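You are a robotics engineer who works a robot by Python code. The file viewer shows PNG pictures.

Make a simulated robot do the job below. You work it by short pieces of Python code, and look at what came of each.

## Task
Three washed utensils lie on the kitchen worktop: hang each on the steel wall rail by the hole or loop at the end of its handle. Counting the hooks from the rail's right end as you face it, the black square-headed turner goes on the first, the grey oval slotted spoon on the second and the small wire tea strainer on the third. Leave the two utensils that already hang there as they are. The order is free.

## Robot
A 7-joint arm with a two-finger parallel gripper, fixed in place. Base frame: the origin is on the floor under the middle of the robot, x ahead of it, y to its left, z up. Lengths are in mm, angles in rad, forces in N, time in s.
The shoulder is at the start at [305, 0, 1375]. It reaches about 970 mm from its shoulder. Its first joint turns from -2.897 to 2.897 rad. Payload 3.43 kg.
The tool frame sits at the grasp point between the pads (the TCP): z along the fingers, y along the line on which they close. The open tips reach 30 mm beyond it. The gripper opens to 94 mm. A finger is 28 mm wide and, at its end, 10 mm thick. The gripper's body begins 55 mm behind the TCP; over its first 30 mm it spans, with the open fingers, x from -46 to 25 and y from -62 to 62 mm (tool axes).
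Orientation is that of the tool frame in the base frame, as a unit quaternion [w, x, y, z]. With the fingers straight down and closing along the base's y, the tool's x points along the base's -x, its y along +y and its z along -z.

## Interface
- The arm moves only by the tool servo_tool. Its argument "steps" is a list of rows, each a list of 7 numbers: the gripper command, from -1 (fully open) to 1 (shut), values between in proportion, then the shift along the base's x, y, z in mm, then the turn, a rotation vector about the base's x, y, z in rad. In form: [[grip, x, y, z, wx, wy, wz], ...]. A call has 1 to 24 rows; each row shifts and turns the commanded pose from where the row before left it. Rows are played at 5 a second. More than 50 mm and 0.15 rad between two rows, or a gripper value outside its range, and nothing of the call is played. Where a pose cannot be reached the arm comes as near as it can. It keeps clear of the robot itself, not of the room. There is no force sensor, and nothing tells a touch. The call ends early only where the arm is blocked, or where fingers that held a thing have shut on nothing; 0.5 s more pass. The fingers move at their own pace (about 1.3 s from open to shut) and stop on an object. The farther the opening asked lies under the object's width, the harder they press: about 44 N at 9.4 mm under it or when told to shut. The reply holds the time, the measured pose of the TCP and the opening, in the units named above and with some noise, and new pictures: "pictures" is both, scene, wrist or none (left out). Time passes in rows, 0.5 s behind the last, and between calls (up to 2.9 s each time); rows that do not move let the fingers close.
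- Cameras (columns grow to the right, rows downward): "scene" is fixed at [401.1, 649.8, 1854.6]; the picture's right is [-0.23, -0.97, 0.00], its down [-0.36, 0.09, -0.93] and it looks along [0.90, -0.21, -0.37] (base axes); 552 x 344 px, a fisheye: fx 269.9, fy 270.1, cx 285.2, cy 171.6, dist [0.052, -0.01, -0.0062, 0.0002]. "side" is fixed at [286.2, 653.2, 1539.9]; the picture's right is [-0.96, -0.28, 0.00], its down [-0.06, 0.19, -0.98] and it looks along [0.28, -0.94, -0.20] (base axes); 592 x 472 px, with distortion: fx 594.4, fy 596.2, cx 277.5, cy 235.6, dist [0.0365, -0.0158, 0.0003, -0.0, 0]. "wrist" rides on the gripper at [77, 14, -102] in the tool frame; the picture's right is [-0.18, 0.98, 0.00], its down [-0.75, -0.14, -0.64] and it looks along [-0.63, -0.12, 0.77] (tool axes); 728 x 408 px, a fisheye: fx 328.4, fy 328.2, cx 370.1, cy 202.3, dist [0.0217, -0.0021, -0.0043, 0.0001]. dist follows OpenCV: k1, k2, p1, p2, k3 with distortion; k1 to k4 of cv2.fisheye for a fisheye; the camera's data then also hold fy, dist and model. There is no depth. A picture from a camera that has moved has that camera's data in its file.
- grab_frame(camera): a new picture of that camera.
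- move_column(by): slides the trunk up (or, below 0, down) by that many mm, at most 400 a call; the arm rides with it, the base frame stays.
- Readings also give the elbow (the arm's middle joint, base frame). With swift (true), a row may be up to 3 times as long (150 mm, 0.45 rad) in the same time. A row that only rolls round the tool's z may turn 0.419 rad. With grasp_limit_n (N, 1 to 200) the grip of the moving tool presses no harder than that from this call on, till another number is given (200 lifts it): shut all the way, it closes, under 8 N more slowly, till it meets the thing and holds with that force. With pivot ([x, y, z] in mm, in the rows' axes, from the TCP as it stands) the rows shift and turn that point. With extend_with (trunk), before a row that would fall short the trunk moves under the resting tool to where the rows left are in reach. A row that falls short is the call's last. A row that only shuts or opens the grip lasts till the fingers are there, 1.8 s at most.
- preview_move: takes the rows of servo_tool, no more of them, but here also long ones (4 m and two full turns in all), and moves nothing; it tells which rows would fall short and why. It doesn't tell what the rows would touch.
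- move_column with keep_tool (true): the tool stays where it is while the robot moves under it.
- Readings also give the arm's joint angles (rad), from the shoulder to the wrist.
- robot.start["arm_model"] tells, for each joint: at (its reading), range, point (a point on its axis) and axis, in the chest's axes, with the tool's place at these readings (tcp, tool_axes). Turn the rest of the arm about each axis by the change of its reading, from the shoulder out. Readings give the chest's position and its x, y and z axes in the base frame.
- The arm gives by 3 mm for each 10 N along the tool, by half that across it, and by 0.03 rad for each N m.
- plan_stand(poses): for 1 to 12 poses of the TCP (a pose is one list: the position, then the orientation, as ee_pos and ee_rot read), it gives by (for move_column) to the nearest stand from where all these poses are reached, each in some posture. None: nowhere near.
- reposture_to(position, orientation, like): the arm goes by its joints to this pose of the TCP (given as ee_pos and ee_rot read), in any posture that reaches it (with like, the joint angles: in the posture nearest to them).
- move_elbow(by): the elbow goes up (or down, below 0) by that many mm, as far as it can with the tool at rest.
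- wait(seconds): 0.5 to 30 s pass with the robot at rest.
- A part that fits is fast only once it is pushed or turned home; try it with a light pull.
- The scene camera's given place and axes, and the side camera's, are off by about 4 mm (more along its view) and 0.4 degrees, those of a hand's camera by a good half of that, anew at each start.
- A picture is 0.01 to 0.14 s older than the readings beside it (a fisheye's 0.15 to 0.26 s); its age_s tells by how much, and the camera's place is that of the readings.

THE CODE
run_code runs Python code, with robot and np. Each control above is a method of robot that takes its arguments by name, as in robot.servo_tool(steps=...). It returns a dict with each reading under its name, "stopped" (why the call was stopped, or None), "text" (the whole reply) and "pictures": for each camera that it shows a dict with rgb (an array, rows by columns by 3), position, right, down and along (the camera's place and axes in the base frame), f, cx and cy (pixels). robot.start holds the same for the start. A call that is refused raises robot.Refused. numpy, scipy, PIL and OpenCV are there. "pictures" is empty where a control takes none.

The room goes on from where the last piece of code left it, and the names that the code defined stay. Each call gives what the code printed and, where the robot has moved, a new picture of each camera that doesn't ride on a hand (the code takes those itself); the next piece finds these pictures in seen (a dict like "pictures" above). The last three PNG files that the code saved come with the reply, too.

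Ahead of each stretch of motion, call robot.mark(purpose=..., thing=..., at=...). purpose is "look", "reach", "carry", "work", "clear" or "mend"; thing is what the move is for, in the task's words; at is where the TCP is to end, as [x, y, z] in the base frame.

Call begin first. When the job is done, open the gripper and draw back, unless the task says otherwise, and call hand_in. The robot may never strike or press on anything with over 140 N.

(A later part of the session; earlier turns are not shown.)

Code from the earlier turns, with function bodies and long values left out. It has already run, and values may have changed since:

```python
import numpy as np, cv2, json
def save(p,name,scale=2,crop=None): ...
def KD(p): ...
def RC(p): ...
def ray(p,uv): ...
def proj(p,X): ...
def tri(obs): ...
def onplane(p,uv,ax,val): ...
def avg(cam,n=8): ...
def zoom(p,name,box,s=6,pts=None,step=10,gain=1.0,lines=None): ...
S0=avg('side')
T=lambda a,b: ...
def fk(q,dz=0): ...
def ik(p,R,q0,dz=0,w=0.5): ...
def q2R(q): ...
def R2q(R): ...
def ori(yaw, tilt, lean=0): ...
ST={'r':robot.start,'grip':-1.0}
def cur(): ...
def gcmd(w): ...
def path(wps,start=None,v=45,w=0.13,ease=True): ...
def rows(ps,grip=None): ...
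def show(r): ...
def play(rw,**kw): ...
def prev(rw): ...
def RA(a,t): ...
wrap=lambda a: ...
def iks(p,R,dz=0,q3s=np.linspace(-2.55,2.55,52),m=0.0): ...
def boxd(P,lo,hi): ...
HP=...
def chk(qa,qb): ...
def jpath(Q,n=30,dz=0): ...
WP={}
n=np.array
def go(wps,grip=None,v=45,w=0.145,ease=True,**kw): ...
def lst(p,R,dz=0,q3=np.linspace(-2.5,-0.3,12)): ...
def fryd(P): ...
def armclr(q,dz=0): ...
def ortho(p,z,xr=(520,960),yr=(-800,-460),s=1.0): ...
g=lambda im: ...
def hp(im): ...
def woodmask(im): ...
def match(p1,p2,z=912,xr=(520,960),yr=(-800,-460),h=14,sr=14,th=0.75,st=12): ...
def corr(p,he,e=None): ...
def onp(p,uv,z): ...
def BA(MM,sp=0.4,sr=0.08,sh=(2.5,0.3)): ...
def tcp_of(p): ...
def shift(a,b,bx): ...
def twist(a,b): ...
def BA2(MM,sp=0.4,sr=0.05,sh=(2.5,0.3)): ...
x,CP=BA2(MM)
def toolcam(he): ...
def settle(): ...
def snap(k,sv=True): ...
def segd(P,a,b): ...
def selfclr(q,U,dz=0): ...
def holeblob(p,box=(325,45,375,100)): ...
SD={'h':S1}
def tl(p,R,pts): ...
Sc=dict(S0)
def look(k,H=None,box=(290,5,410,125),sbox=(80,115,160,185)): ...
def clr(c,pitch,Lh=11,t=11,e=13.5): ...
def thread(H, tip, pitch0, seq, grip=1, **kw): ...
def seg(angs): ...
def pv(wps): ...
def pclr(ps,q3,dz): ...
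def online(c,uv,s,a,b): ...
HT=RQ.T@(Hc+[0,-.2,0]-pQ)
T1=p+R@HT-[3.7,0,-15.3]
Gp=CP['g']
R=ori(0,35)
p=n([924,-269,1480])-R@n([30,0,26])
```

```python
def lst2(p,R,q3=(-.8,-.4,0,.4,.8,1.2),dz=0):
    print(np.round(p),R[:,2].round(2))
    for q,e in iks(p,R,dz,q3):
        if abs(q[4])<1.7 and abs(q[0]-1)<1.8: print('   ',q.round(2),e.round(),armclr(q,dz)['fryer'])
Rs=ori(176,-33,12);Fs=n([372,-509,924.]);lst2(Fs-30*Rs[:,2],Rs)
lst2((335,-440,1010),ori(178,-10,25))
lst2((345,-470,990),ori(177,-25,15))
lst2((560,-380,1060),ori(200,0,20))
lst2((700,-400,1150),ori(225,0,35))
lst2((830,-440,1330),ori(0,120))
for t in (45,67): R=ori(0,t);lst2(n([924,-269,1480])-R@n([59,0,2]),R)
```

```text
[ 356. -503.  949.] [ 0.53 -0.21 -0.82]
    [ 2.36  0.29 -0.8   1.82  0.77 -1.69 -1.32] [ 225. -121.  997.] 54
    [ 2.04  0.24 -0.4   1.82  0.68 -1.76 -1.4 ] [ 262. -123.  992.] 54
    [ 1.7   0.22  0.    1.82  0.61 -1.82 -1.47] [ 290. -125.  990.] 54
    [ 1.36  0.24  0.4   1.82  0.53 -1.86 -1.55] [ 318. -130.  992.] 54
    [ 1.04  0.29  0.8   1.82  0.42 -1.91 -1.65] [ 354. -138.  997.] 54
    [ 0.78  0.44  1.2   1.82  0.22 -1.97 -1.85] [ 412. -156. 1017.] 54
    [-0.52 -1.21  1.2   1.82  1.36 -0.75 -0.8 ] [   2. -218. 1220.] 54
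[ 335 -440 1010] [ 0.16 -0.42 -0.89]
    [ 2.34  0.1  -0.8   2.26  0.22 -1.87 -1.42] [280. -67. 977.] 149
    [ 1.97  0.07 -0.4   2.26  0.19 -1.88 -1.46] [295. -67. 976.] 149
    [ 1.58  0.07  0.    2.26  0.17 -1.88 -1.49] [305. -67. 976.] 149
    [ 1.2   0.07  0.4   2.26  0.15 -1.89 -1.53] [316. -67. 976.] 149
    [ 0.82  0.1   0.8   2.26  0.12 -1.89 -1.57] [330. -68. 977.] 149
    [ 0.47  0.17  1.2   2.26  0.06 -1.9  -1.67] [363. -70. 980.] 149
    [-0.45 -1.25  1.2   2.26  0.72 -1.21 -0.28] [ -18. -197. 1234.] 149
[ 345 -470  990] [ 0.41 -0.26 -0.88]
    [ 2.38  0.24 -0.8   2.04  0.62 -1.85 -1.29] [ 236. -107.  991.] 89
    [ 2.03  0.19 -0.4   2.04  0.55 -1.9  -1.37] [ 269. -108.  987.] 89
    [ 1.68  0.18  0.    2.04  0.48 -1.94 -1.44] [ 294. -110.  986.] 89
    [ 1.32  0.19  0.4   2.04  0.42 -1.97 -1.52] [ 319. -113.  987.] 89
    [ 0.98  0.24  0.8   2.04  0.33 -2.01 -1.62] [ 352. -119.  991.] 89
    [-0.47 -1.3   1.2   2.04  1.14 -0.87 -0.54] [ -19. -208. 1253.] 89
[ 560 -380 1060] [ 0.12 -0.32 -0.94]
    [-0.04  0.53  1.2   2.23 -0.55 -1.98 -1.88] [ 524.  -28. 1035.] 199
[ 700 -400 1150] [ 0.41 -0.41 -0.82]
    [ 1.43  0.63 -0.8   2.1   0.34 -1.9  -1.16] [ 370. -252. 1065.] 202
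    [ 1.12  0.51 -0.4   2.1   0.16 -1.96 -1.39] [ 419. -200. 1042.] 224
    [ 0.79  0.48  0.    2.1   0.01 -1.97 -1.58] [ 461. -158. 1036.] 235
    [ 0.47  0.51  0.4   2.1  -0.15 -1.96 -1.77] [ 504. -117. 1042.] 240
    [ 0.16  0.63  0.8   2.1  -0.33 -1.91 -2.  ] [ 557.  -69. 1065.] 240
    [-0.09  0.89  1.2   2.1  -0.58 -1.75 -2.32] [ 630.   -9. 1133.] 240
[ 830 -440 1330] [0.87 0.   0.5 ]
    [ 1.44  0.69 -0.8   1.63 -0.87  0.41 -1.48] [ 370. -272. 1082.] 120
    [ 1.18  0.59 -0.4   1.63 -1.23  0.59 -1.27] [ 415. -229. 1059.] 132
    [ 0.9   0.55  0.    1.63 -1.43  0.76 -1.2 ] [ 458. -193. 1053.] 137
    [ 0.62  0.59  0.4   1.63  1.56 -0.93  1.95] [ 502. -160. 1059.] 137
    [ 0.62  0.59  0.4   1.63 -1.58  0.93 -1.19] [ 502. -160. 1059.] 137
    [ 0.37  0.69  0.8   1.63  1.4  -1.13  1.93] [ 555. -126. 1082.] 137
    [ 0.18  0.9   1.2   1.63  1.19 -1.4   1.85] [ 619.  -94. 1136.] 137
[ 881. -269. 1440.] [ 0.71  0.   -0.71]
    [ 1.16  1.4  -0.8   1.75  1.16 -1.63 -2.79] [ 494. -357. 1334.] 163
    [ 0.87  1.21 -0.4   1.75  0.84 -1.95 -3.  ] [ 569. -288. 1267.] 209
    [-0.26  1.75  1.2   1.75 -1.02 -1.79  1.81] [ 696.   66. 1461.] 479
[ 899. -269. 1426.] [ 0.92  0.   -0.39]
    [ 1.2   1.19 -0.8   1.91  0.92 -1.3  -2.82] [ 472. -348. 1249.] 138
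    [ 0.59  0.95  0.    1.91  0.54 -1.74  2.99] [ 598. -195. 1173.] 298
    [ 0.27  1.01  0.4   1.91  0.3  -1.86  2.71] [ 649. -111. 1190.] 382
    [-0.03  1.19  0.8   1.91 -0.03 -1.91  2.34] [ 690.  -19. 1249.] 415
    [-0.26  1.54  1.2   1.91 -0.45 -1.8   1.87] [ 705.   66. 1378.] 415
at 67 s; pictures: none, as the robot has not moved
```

```python
robot.mark(purpose='clear',thing='black square-headed turner',at=[855,-465,1350])
G=gcmd(42)
play([[G,0,0,0,0,0,0],[G,-18,0,-8,0,0,0],[G,-34,2,-12,0,0.05,0]])
pL=n([310,-452,1003.]);RL=ori(176,-26,15)
s=[q for q,e in iks(pL,RL,0,[-1.2]) if q[1]>0 and q[4]<0];print(s)
qc=n(ST['r']['joint angles'])
wp=jpath([qc,[1.35,0.72,-0.7,1.95,-1.8,0.95,-0.35],s[0]],12);wp[-1]=(pL,RL)
for p,R in wp: print(p.round(),R[:,2].round(2),R[:,0].round(2),fryd(p+HP@R.T).min().round())
ps=path(wp,w=.148);print(len(ps),pv(wp))
```

```text
t 69.1 pos [857.7, -467.1, 1353.9] rot [0.002, 0.452, -0.003, 0.892] w 41.7 q [1.091, 0.686, -0.333, 1.454, -0.958, 0.588, -1.543] elb [446.3, -248.3, 1087.3] chest [306.4, -0.8, 1373.7] stopped None
[array([ 2.78247821,  0.36419669, -1.2       ,  2.09255   , -2.35064403,  1.79079666,  1.95186996])]
[ 868. -389. 1384.] [0.85 0.19 0.5 ] [-0.51  0.02  0.86] 220.0
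[ 865. -333. 1389.] [0.88 0.3  0.36] [-0.39  0.05  0.92] 247.0
[ 855. -304. 1376.] [0.92 0.33 0.2 ] [-0.23  0.05  0.97] 257.0
[ 842. -299. 1349.] [0.95 0.3  0.05] [-0.04 -0.02  1.  ] 250.0
[ 825. -317. 1311.] [ 0.97  0.23 -0.11] [ 0.15 -0.18  0.97] 226.0
[ 793. -352. 1267.] [ 0.96  0.11 -0.26] [ 0.28 -0.39  0.87] 187.0
[ 743. -395. 1220.] [ 0.92 -0.02 -0.4 ] [ 0.3  -0.64  0.71] 146.0
[ 674. -439. 1171.] [ 0.83 -0.15 -0.53] [ 0.15 -0.86  0.48] 84.0
[ 589. -473. 1123.] [ 0.72 -0.25 -0.65] [-0.14 -0.96  0.22] 2.0
[ 493. -488. 1078.] [ 0.59 -0.31 -0.74] [-0.5  -0.87 -0.04] -1.0
[ 397. -481. 1037.] [ 0.48 -0.31 -0.82] [-0.8  -0.54 -0.27] 9.0
[ 310. -452. 1003.] [ 0.42 -0.26 -0.87] [-0.9  -0.05 -0.42] 28.0
31 every row is in reach
at 69 s; pictures: scene, side
```

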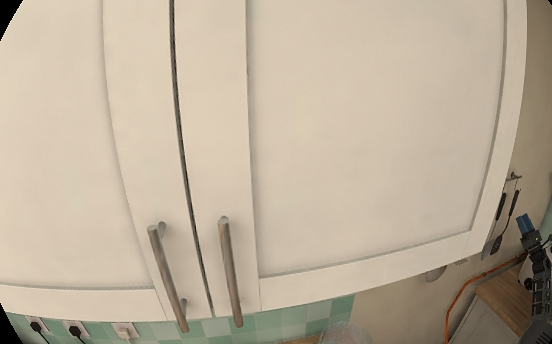

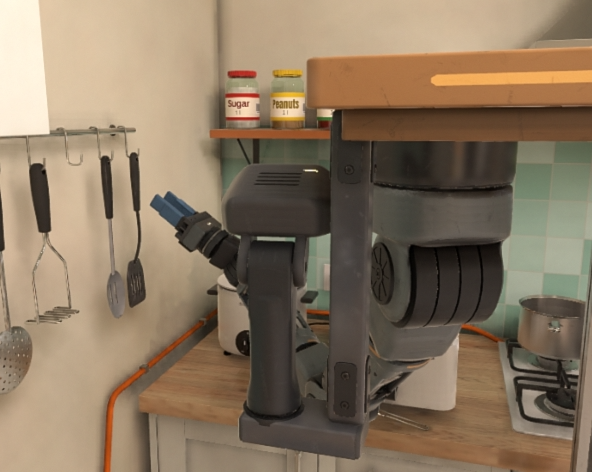

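```python
def roomd(P): return np.minimum.reduce([fryd(P),boxd(P,(378,-552,950),(412,-477,1065)),boxd(P,(322,-552,1122),(465,-528,1168)),boxd(P,(-600,-1100,0),(955,-475,911.5)),boxd(P,(895,-520,1120),(990,200,1520))])
def gridb(lo,hi,k=4): return np.stack(np.meshgrid(*[np.linspace(a,b,k) for a,b in zip(lo,hi)]),-1).reshape(-1,3)
ang=np.linspace(0,2*np.pi,16,endpoint=False)
def parts(w):
    return dict(fing=np.vstack([gridb((-14,s*w/2,10),(14,s*(w/2+9),29)) for s in (1,-1)]+[gridb((-15,s*w/2,-55),(15,s*(w/2+17),8),6) for s in (1,-1)]),body=gridb((-25,-46,-105),(25,46,-55)),box=gridb((-46,-18,-100),(-25,18,-55)),cam=gridb((65,-8,-135),(110,36,-95)),wrist=np.vstack([np.c_[44*np.cos(ang),44*np.sin(ang),np.full(16,z)] for z in (-110,-135,-160,-180)]+[np.c_[55*np.cos(ang),55*np.sin(ang),np.full(16,z)] for z in (-200,-225)]))
def hclr(p,R,w=42): return {k:round(roomd(p+v@R.T).min()) for k,v in parts(w).items()}
pos=[(842,-440,1352),(825,-415,1343),(805,-392,1327),(780,-372,1305),(750,-356,1277),(712,-346,1243),(665,-342,1205),(606,-345,1163),(536,-355,1120),(458,-372,1078),(378,-400,1038),(310,-445,1003)]
wp2=[(n(p,float),w[1]) for p,w in zip(pos,wp)]
for p,R in wp2:
    print(p,hclr(p,R),[q.round(1).tolist() for q,e in iks(p,R,0,[-.5]) if q[1]>-.3 and q[4]<0 and q[5]>0 and q[0]>0])
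ps=path(wp2,w=.148);print(len(ps),pv(wp2),pv(ps[2::2]+[ps[-1]]))
```

```text
[ 842. -440. 1352.] {'fing': 17, 'body': 80, 'box': 73, 'cam': 161, 'wrist': 123} [[1.2, 0.7, -0.5, 1.5, -1.0, 0.7, -1.4]]
[ 825. -415. 1343.] {'fing': 31, 'body': 97, 'box': 96, 'cam': 170, 'wrist': 140} [[1.3, 0.7, -0.5, 1.6, -1.2, 0.9, -1.2]]
[ 805. -392. 1327.] {'fing': 51, 'body': 121, 'box': 125, 'cam': 182, 'wrist': 125} [[1.3, 0.7, -0.5, 1.7, -1.4, 1.0, -1.0]]
[ 780. -372. 1305.] {'fing': 78, 'body': 153, 'box': 160, 'cam': 198, 'wrist': 118} [[1.4, 0.6, -0.5, 1.9, -1.6, 1.1, -0.7]]
[ 750. -356. 1277.] {'fing': 109, 'body': 185, 'box': 198, 'cam': 213, 'wrist': 126} [[1.4, 0.5, -0.5, 2.0, -1.8, 1.3, -0.3]]
[ 712. -346. 1243.] {'fing': 151, 'body': 191, 'box': 218, 'cam': 200, 'wrist': 149} [[1.5, 0.4, -0.5, 2.2, -2.0, 1.4, -0.0]]
[ 665. -342. 1205.] {'fing': 191, 'body': 175, 'box': 219, 'cam': 170, 'wrist': 171} [[1.5, 0.3, -0.5, 2.3, -2.1, 1.6, 0.3]]
[ 606. -345. 1163.] {'fing': 178, 'body': 161, 'box': 217, 'cam': 118, 'wrist': 169} [[1.6, 0.2, -0.5, 2.4, -2.3, 1.7, 0.6]]
[ 536. -355. 1120.] {'fing': 144, 'body': 135, 'box': 190, 'cam': 89, 'wrist': 162} [[1.8, 0.1, -0.5, 2.4, -2.4, 1.8, 0.8]]
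[ 458. -372. 1078.] {'fing': 101, 'body': 114, 'box': 156, 'cam': 87, 'wrist': 137} [[2.0, 0.1, -0.5, 2.4, -2.5, 1.9, 1.1]]
[ 378. -400. 1038.] {'fing': 37, 'body': 64, 'box': 99, 'cam': 121, 'wrist': 118} [[2.1, 0.1, -0.5, 2.3, -2.5, 2.0, 1.4]]
[ 310. -445. 1003.] {'fing': 45, 'body': 72, 'box': 61, 'cam': 136, 'wrist': 87} [[2.2, 0.2, -0.5, 2.1, -2.5, 2.0, 1.7]]
30 every row is in reach every row is in reach
at 70 s; pictures: scene, side
```

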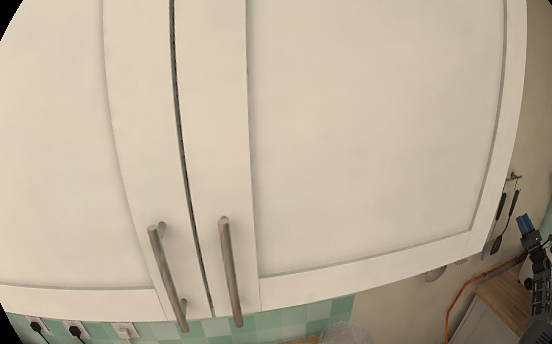

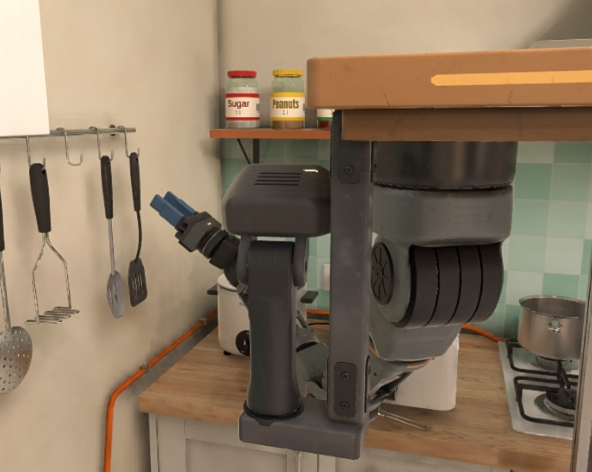

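```python
robot.mark(purpose='reach',thing='small wire tea strainer',at=[356,-503,949])
wp2[10]=(n([372,-392,1040.]),wp2[10][1])
r=go(wp2[:11],w=.148,grip=gcmd(34))
V=snap('v')
```

```text
t 75.5 pos [408.0, -383.4, 1054.0] rot [0.204, -0.337, 0.882, -0.257] w 33.9 q [2.297, 0.045, -0.717, 2.384, -2.492, 1.95, 1.229] elb [292.7, -54.3, 976.0] chest [306.0, -1.2, 1374.2] stopped None
t 76.4 pos [371.9, -391.8, 1038.1] rot [0.206, -0.243, 0.922, -0.22] w 33.9 q [2.316, 0.054, -0.663, 2.34, -2.517, 1.983, 1.351] elb [285.7, -55.0, 973.6] chest [306.0, -1.1, 1374.2] stopped None
at 77 s; pictures: scene, side, w.png
```

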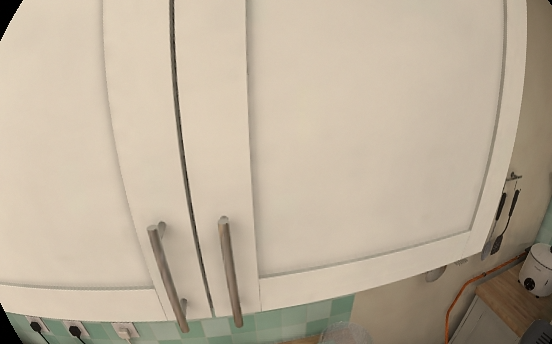

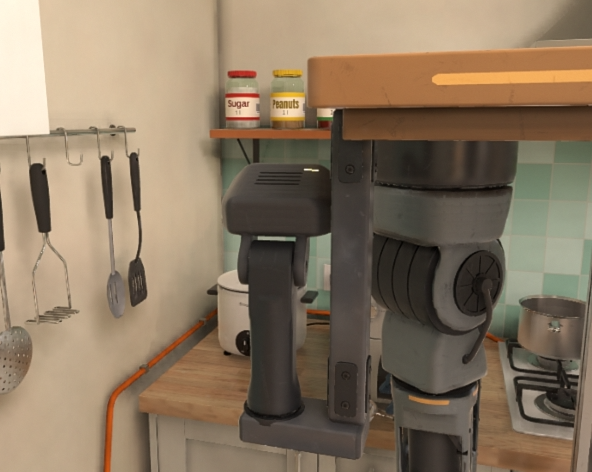

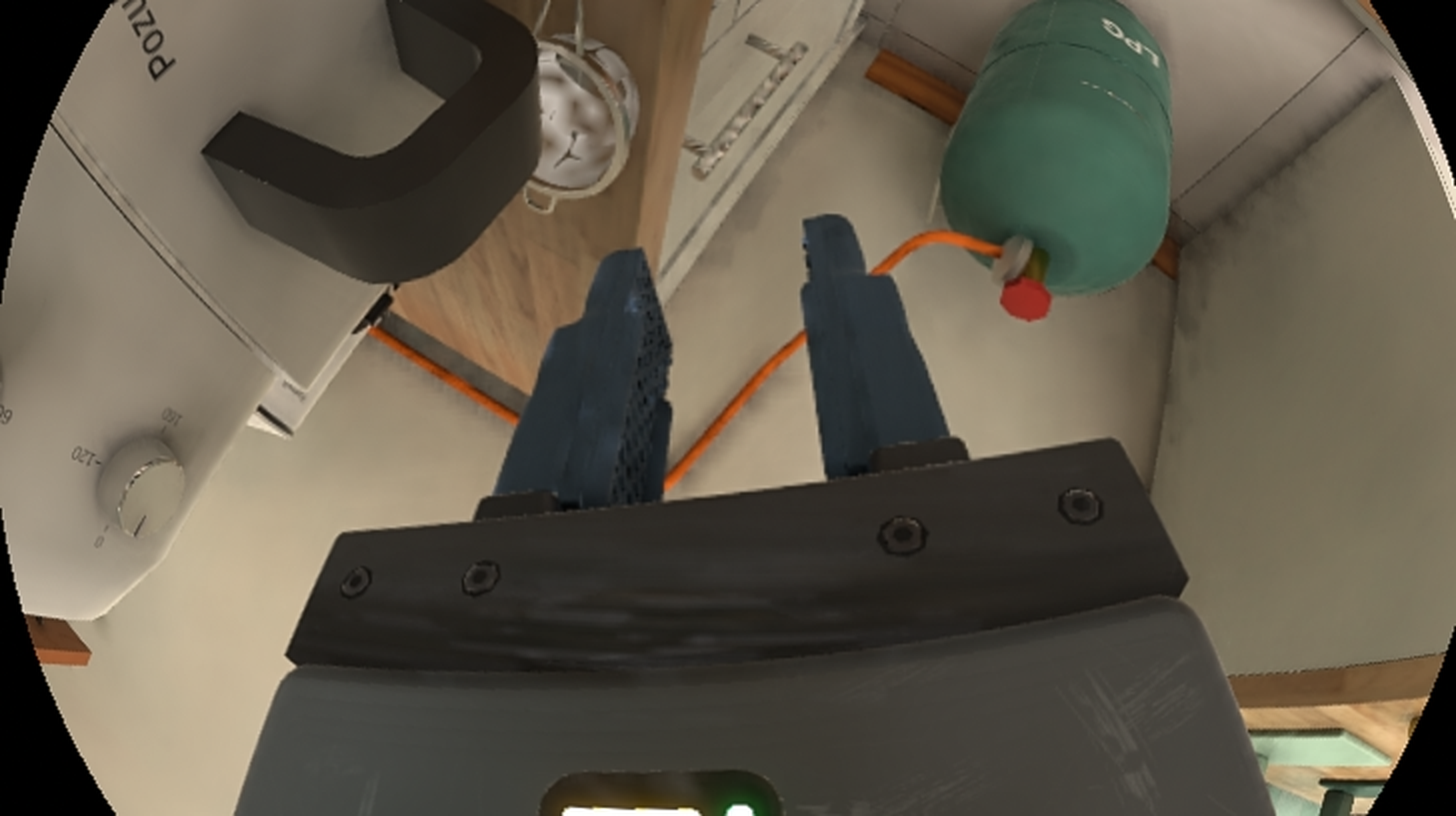

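```python
wps=[((335,-420,1015),ori(190,-28,16)),((312,-458,988),ori(176,-29,14))]
for p,R in path(wps,v=25,w=.12): print(p.round(),hclr(p,R,34))
r=go(wps,v=25,w=.12)
Wv=snap('w');zoom(Wv,'a.png',(150,0,400,240),5,gain=1.4,step=20)
```

```text
[ 372. -392. 1038.] {'fing': 48, 'body': 72, 'box': 107, 'cam': 130, 'wrist': 125}
[ 366. -394. 1036.] {'fing': 46, 'body': 72, 'box': 102, 'cam': 132, 'wrist': 124}
[ 355. -401. 1030.] {'fing': 42, 'body': 69, 'box': 92, 'cam': 135, 'wrist': 113}
[ 345. -410. 1023.] {'fing': 40, 'body': 62, 'box': 82, 'cam': 135, 'wrist': 102}
[ 335. -421. 1015.] {'fing': 34, 'body': 55, 'box': 71, 'cam': 131, 'wrist': 91}
[ 325. -434. 1005.] {'fing': 29, 'body': 58, 'box': 61, 'cam': 129, 'wrist': 87}
[ 316. -450.  994.] {'fing': 37, 'body': 67, 'box': 55, 'cam': 117, 'wrist': 81}
[ 312. -458.  988.] {'fing': 41, 'body': 60, 'box': 55, 'cam': 111, 'wrist': 80}
t 78.8 pos [311.7, -458.8, 987.4] rot [0.243, 0.0, 0.962, -0.126] w 33.9 q [2.436, 0.218, -0.737, 2.03, -2.436, 1.881, 1.777] elb [232.7, -96.5, 986.5] chest [305.9, -1.4, 1374.6] stopped None
at 79 s; pictures: scene, side, w.png, a.png
```

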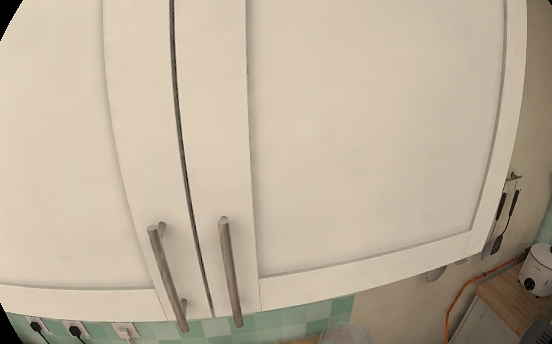

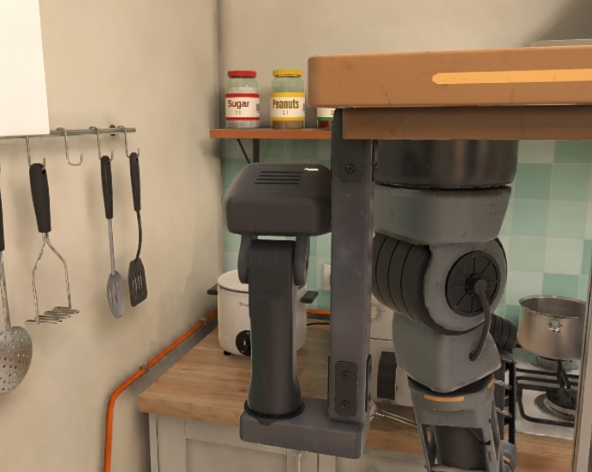

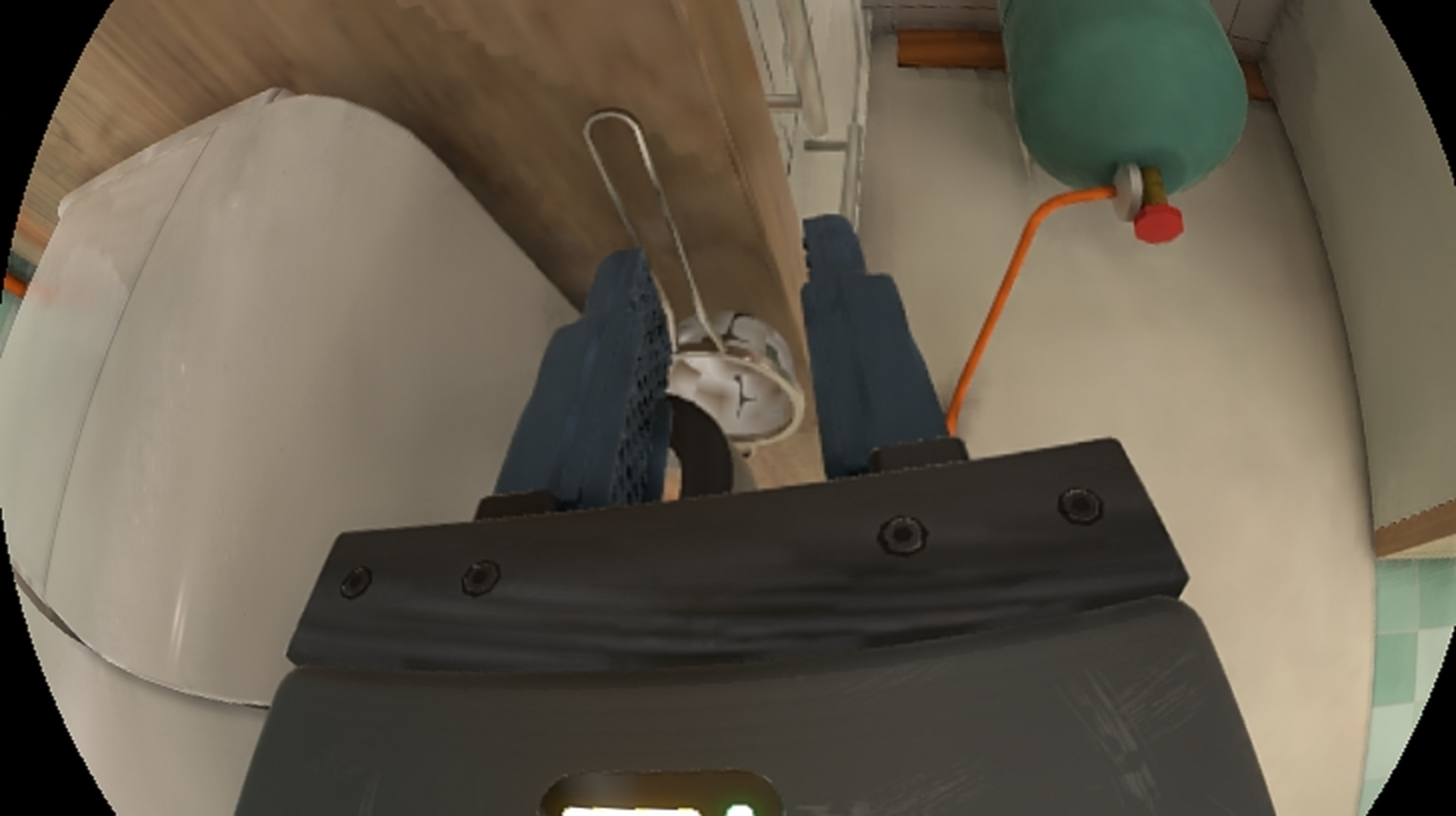

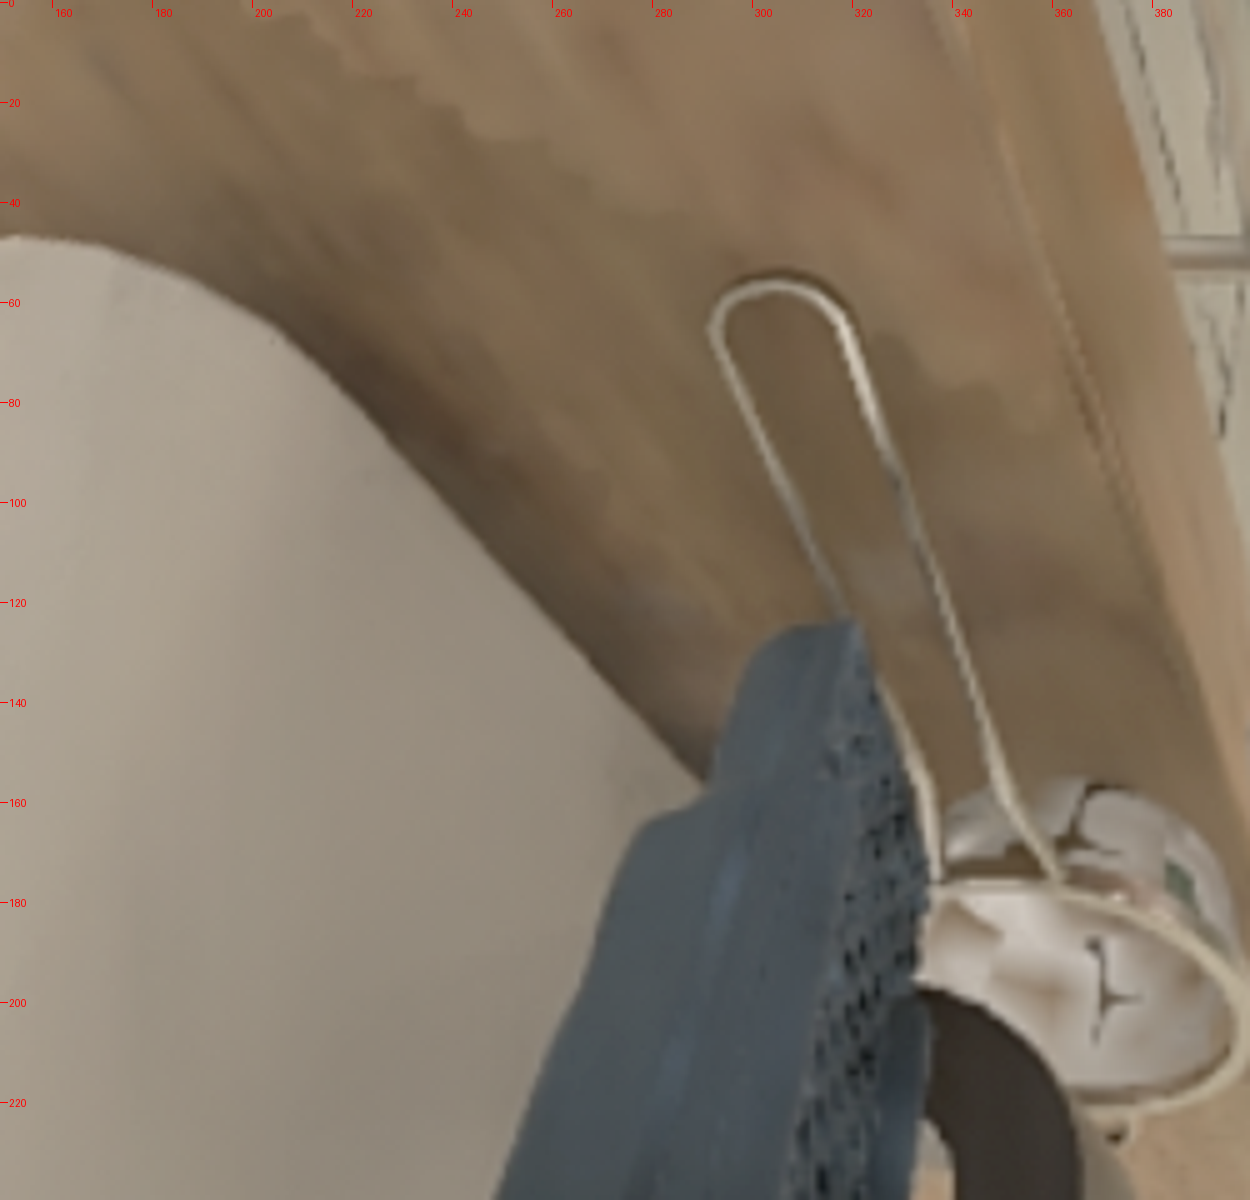

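```python
zoom(V,'a.png',(180,0,340,120),8,gain=1.3)
print('near joint',tri([(V,n((289.5,27.5))),(Wv,n((362,177))),(Gp,n((572,116))),(CP['b'],n((561.5,110.5)))]))
print('far joint',tri([(V,n((267,19))),(Wv,n((337,176))),(Gp,n((572,103))),(CP['b'],n((558.5,96)))]))
print('rest loop',tri([(V,n((268.5,104))),(Wv,n((369,228)))]))
print('end',onplane(Wv,(303,57),2,912.5),tri([(Wv,n((303,57))),(Sc,n((428.5,427.3)))]))
print('near wire',[online(Wv,uv,Sc,(390,417),(423,429)).round(1) for uv in [(318.5,66),(330.5,100),(342.5,135),(349.5,157)]])
print('far wire',[online(Wv,uv,Sc,(390,413.3),(423,424.2)).round(1) for uv in [(292.5,67),(307.5,100),(317.5,121),(334,156)]])
print('fh top root',tri([(V,n((101.5,76))),(Gp,n((640.7,98.5)))]),tri([(V,n((123,110))),(Gp,n((621,89)))]))
print('fh',[onplane(V,uv,0,378) for uv in [(101.5,76),(120,56),(193,2),(268,25),(266,42),(215,90),(170,104)]],[onplane(Wv,uv,0,378) for uv in [(334,197),(350,202),(362,214),(366,235)]])
print('fryer bottom edge',[online(Wv,uv,Sc,(375,401.5),(438,410)).round(1) for uv in [(215,75),(250,113),(291,157)]],[onplane(Wv,uv,2,930) for uv in [(215,75),(250,113),(291,157),(190,57),(155,47)]])
```

```text
near joint (array([ 419.7, -498.6,  938.4]), [[-3.0, -1.7], [-3.0, 0.3], [-1.9, 2.4], [0.2, -0.1]])
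far joint (array([ 422. , -519.5,  937.7]), [[-2.3, -1.2], [-2.3, 0.2], [-0.2, 2.1], [-1.4, 0.3]])
rest loop (array([ 505.4, -506.9,  954.5]), [[-0.4, -0.0], [0.3, -0.2]])
end [ 316.6 -509.7  912.5] (array([ 309.5, -504.4,  917.6]), [[1.3, -3.2], [-0.4, -0.9]])
near wire [array([ 325.1, -503.4,  912.3]), array([ 349.6, -502.7,  918.4]), array([ 379.2, -502.3,  925.7]), array([ 401.5, -502.6,  930.7])]
far wire [array([ 322.7, -518.8,  913.7]), array([ 347.5, -517.4,  919.4]), array([ 365. , -516. ,  923.7]), array([ 398.8, -513.6,  931.8])]
fh top root (array([ 386.5, -547.7, 1054.9]), [[-1.3, -0.1], [-0.5, 0.2]]) (array([ 421.9, -548.3, 1054.5]), [[-0.1, -0.0], [-0.0, 0.0]])
fh [array([ 378. , -536.1, 1057.2]), array([ 378. , -537.2, 1042.3]), array([ 378. , -531.9,  989.4]), array([ 378. , -478.4,  983.5]), array([ 378. , -470.7,  994.9]), array([ 378. , -471.2, 1033.1]), array([ 378. , -485. , 1050.3])] [array([ 378. , -497.9,  971.2]), array([ 378. , -487. ,  973.6]), array([ 378. , -478.1,  980.5]), array([ 378. , -473.5,  992.9])]
fryer bottom edge [array([ 305.6, -558. ,  929.1]), array([ 343.6, -554.9,  930.6]), array([ 401.6, -550.8,  932.4])] [array([ 304.7, -557. ,  930. ]), array([ 344.4, -555.6,  930. ]), array([ 406.3, -553.8,  930. ]), array([ 287.2, -563.2,  930. ]), array([ 273.4, -581.2,  930. ])]
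at 79 s; pictures: a.png
```

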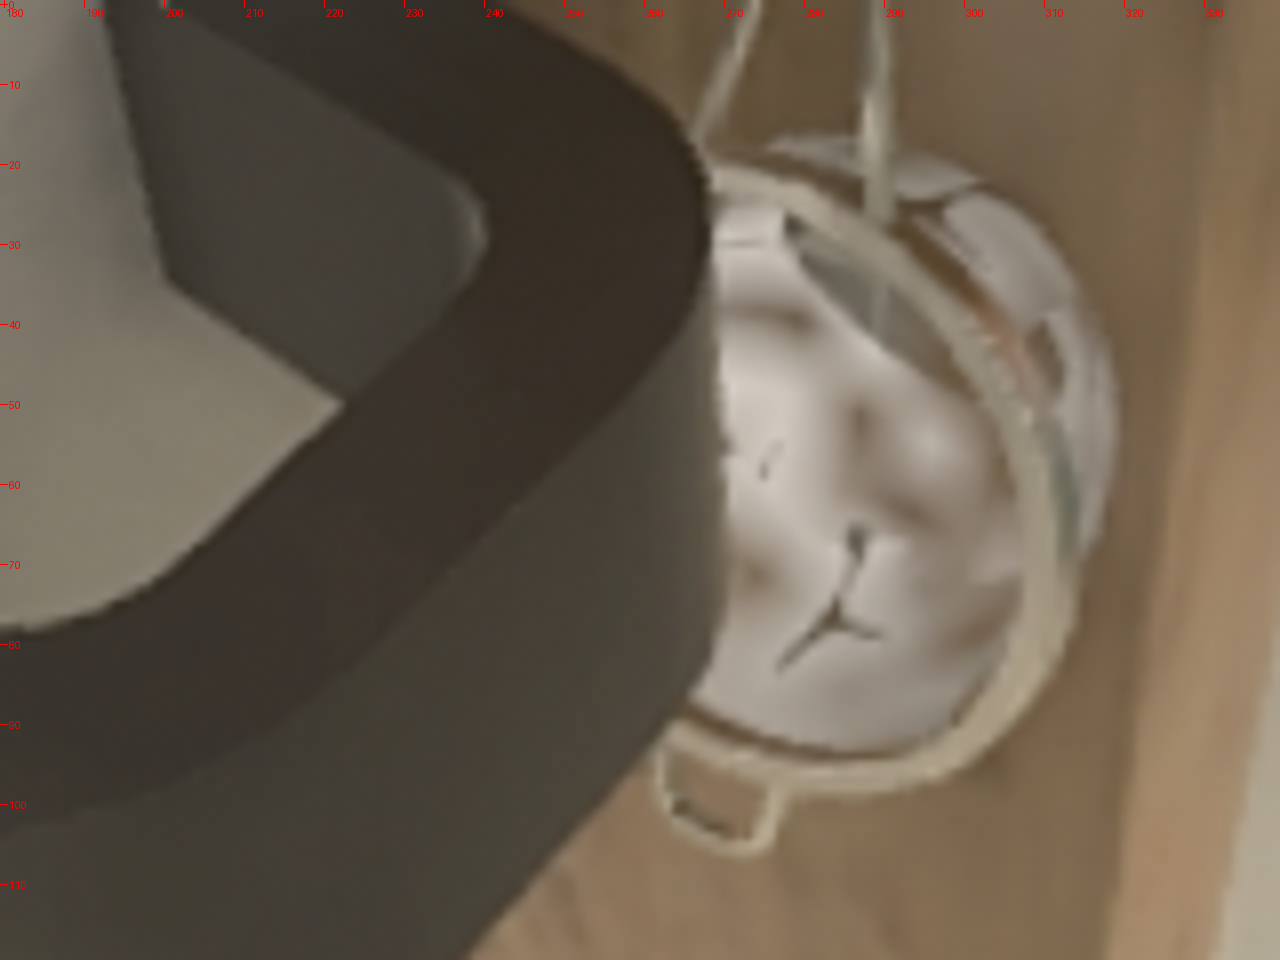

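```python
def fryd(P): return boxd(P,(305,-790,900),(494,-585,1190))-35
def roomd(P): return np.minimum.reduce([fryd(P),boxd(P,(384,-552,965),(423,-475,1057)),boxd(P,(325,-552,1122),(470,-528,1168)),boxd(P,(-600,-1100,0),(955,-475,911.5))])
Rs=ori(179,-33,10);Fs=n([382,-508.4,923.5]);pg=Fs-30*Rs[:,2];print(pg,hclr(pg,Rs,28))
pp=pg+[-14,1,20]
wps=[(pp+[-17,17,10],ori(178,-32,11)),(pp,Rs)]
for p,R in path(wps,v=16,w=.06): print(p.round(),hclr(p,R,30))
robot.mark(purpose='reach',thing='small wire tea strainer',at=pg.round().tolist())
r=go(wps,v=16,w=.06,grip=gcmd(28))
Xv=snap('x');zoom(Xv,'a.png',(270,0,460,240),5,gain=1.5)
```

```text
[ 365.7395672  -503.74649909  948.27787833] {'fing': 1, 'body': 7, 'box': 9, 'cam': 52, 'wrist': 20}
[ 312. -459.  987.] {'fing': 47, 'body': 62, 'box': 61, 'cam': 110, 'wrist': 81}
[ 316. -465.  986.] {'fing': 42, 'body': 54, 'box': 55, 'cam': 106, 'wrist': 73}
[ 326. -476.  982.] {'fing': 32, 'body': 40, 'box': 47, 'cam': 95, 'wrist': 60}
[ 336. -487.  977.] {'fing': 21, 'body': 27, 'box': 38, 'cam': 85, 'wrist': 44}
[ 347. -498.  972.] {'fing': 12, 'body': 15, 'box': 28, 'cam': 75, 'wrist': 29}
[ 352. -503.  968.] {'fing': 9, 'body': 9, 'box': 23, 'cam': 68, 'wrist': 23}
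t 80.7 pos [354.1, -503.0, 967.6] rot [0.281, -0.013, 0.955, -0.09] w 27.8 q [2.323, 0.342, -0.764, 1.824, -2.318, 1.761, 1.845] elb [214.3, -136.9, 1004.2] chest [305.9, -1.6, 1374.1] stopped None
at 81 s; pictures: scene, side, w.png, a.png
```

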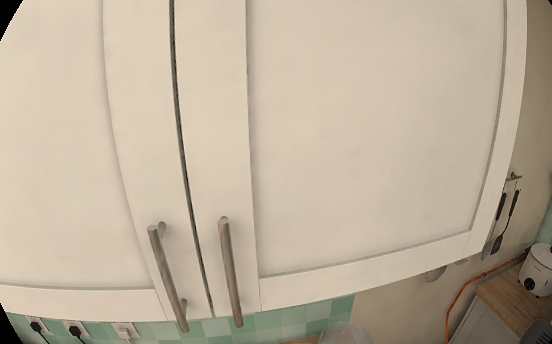

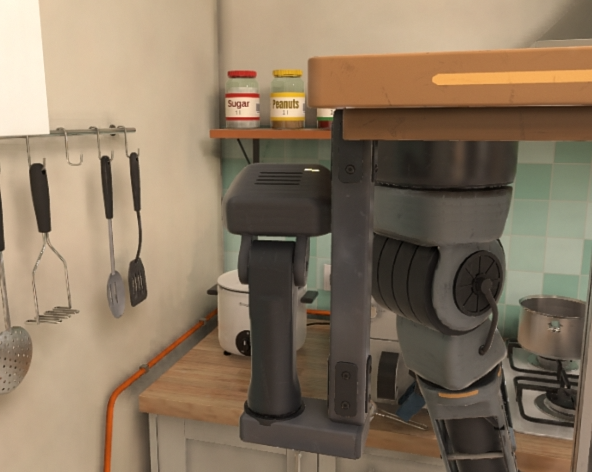

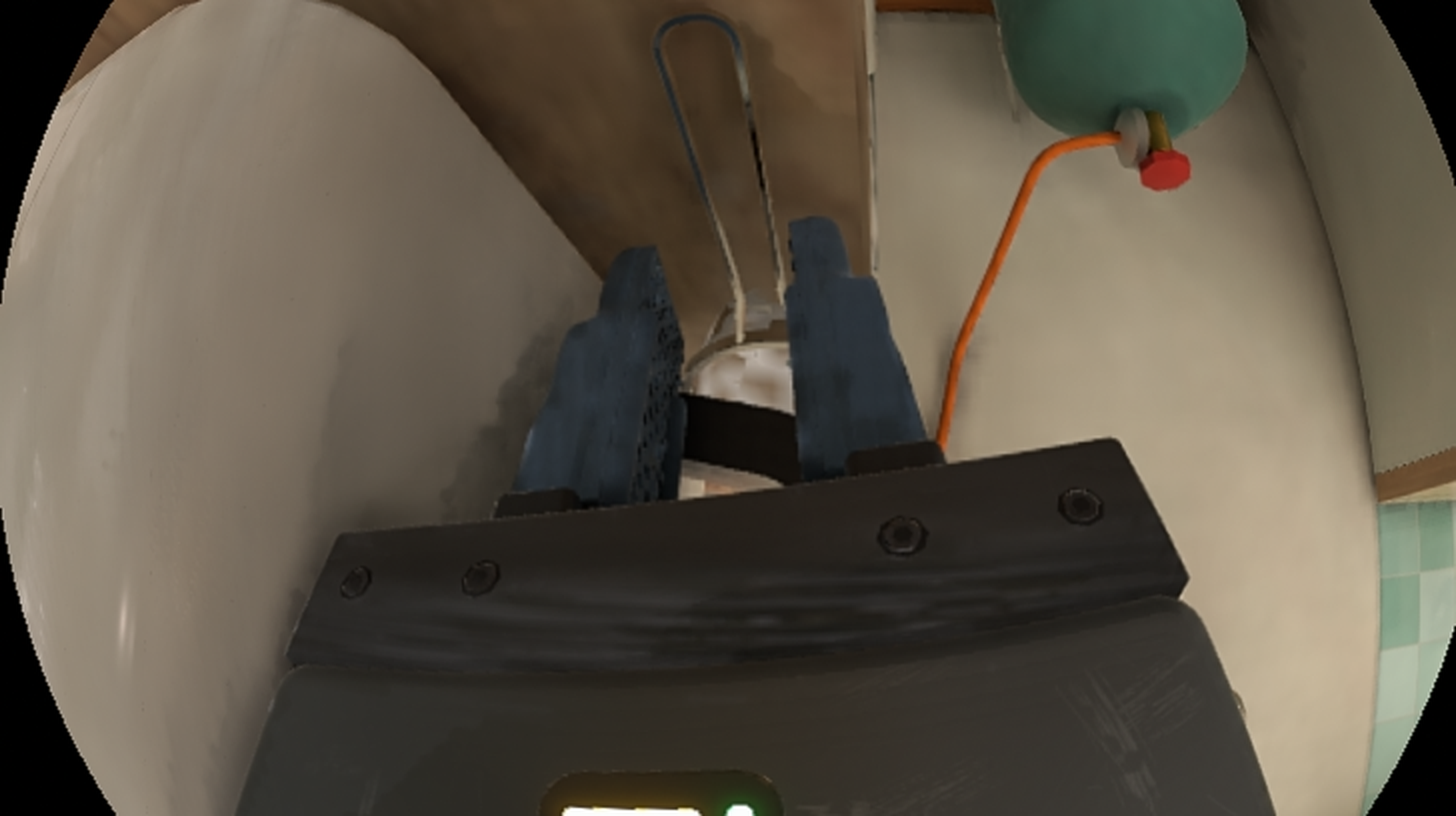

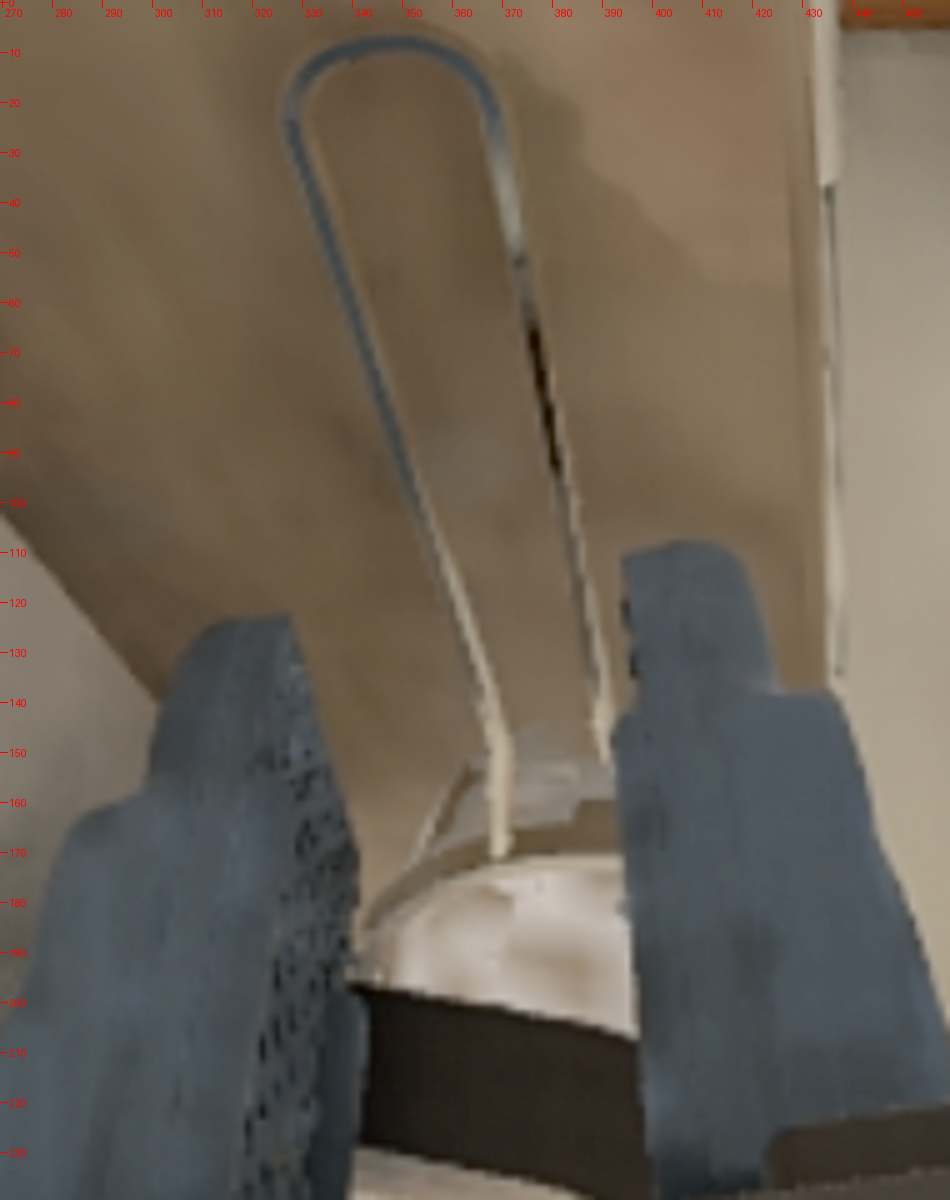

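```python
pX,RX=tcp_of(WP['x']);print(pX,ST['r']['ee_pos'])
print('end',tri([(Wv,n((302.5,57))),(Xv,n((346,8.2)))]))
print('near',[online(Xv,uv,Wv,(322,76),(346,145)).round(1) for uv in [(369.5,30),(377,70),(384.5,110),(390,143)]])
print('far',[online(Xv,uv,Wv,(296,75),(317.5,121)).round(1) for uv in [(329,30),(343,70),(356,110),(368,143)]])
print('near/side',[online(Xv,uv,Sc,(390,417),(423,429)).round(1) for uv in [(369.5,30),(377,70),(384.5,110),(390,143)]])
print('far/side',[online(Xv,uv,Sc,(390,413.3),(423,424.2)).round(1) for uv in [(329,30),(343,70),(356,110),(368,143)]])
print('fh',[onplane(Xv,uv,0,386) for uv in [(342,196.5),(395,206)]],onplane(Wv,(334,197),0,386))
m=match(Wv,Xv,z=911.5,xr=(230,430),yr=(-600,-450),h=8,sr=6,st=5,th=.7)
if m: Z=n([tri([(Wv,a[0]),(Xv,a[1])])[0] for a in m]);print(len(m),np.percentile(Z[:,2],[25,50,75]))
SD['x']=avg('side');zoom(SD['x'],'b.png',(355,340,465,450),9,gain=1.3)
```

```text
[ 352.28954144 -502.02205039  967.49848508] [353.8, -502.8, 967.7]
end (array([ 311.8, -506.5,  917.5]), [[-0.0, -0.1], [0.1, 0.2]])
near [array([ 323. , -500. ,  918.2]), array([ 342.6, -499.9,  922.5]), array([ 365.9, -499.6,  928. ]), array([ 390.9, -499.6,  933. ])]
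far [array([ 320.8, -515.3,  918.7]), array([ 340.6, -514. ,  923.2]), array([ 366.1, -513.4,  927.6]), array([ 388.8, -511.1,  934.1])]
near/side [array([ 327.1, -501.1,  914. ]), array([ 347.1, -500.9,  918.8]), array([ 371.1, -500.5,  924.7]), array([ 395.7, -500.4,  930.6])]
far/side [array([ 324.2, -516.9,  915. ]), array([ 344.7, -515.5,  919.9]), array([ 369.4, -514.4,  925.5]), array([ 394. , -512.3,  931.6])]
fh [array([ 386. , -520.9,  965.2]), array([ 386., -494.,  969.])] [ 386.  -501.3  968.3]
16 [910.6   911.95  913.925]
at 81 s; pictures: b.png
```

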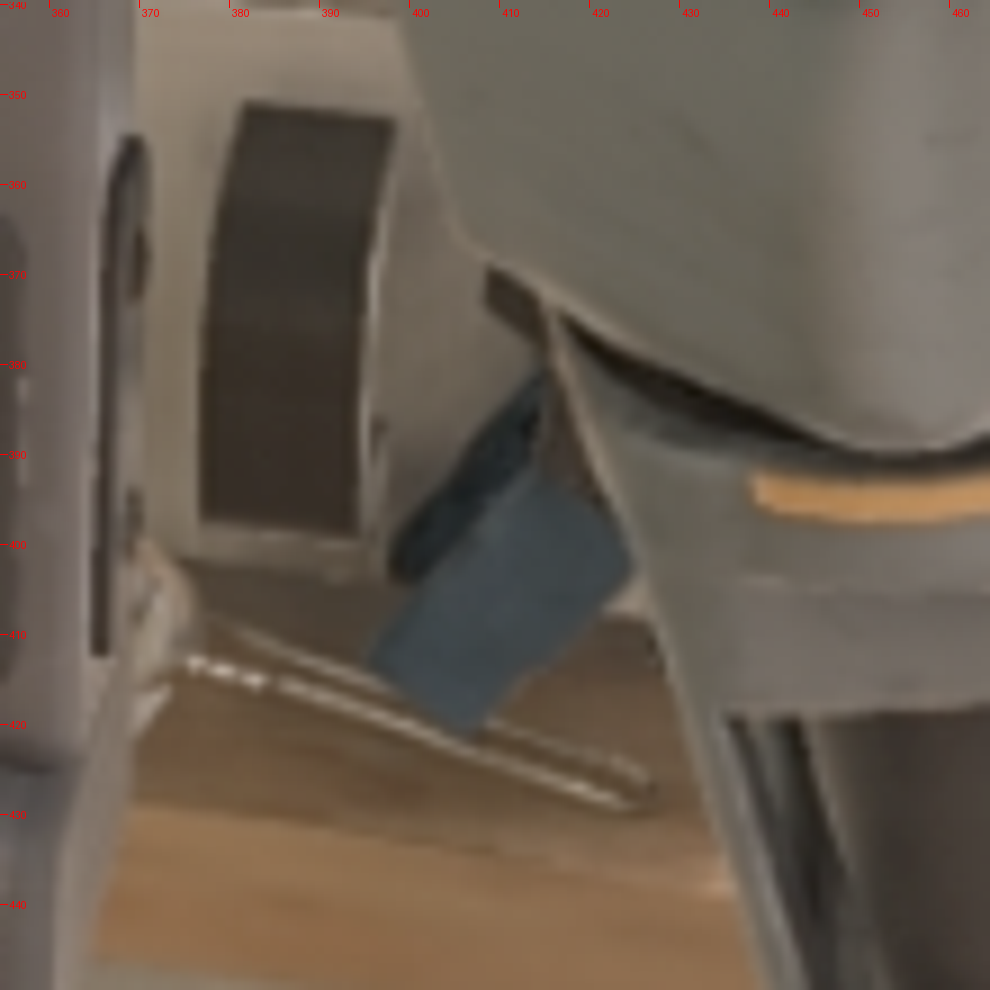

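```python
G=ST['grip']
play([[G,6.5,.2,-10,0,0,0],[G,5,0,-8.4,0,0,0],[G,0,0,0,0,0,0],[1,0,0,0,0,0,0]],grasp_limit_n=25)
Y=snap('y');zoom(Y,'a.png',(270,0,460,240),5,gain=1.5);SD['y']=avg('side');zoom(SD['y'],'b.png',(355,340,465,450),9,gain=1.3)
```

```text
t 83.3 pos [363.6, -503.2, 950.1] rot [0.285, -0.012, 0.954, -0.088] w 17.0 q [2.311, 0.316, -0.77, 1.796, -2.339, 1.724, 1.827] elb [221.8, -132.6, 1002.9] chest [305.9, -1.5, 1374.1] stopped None
at 84 s; pictures: scene, side, w.png, a.png, b.png
```

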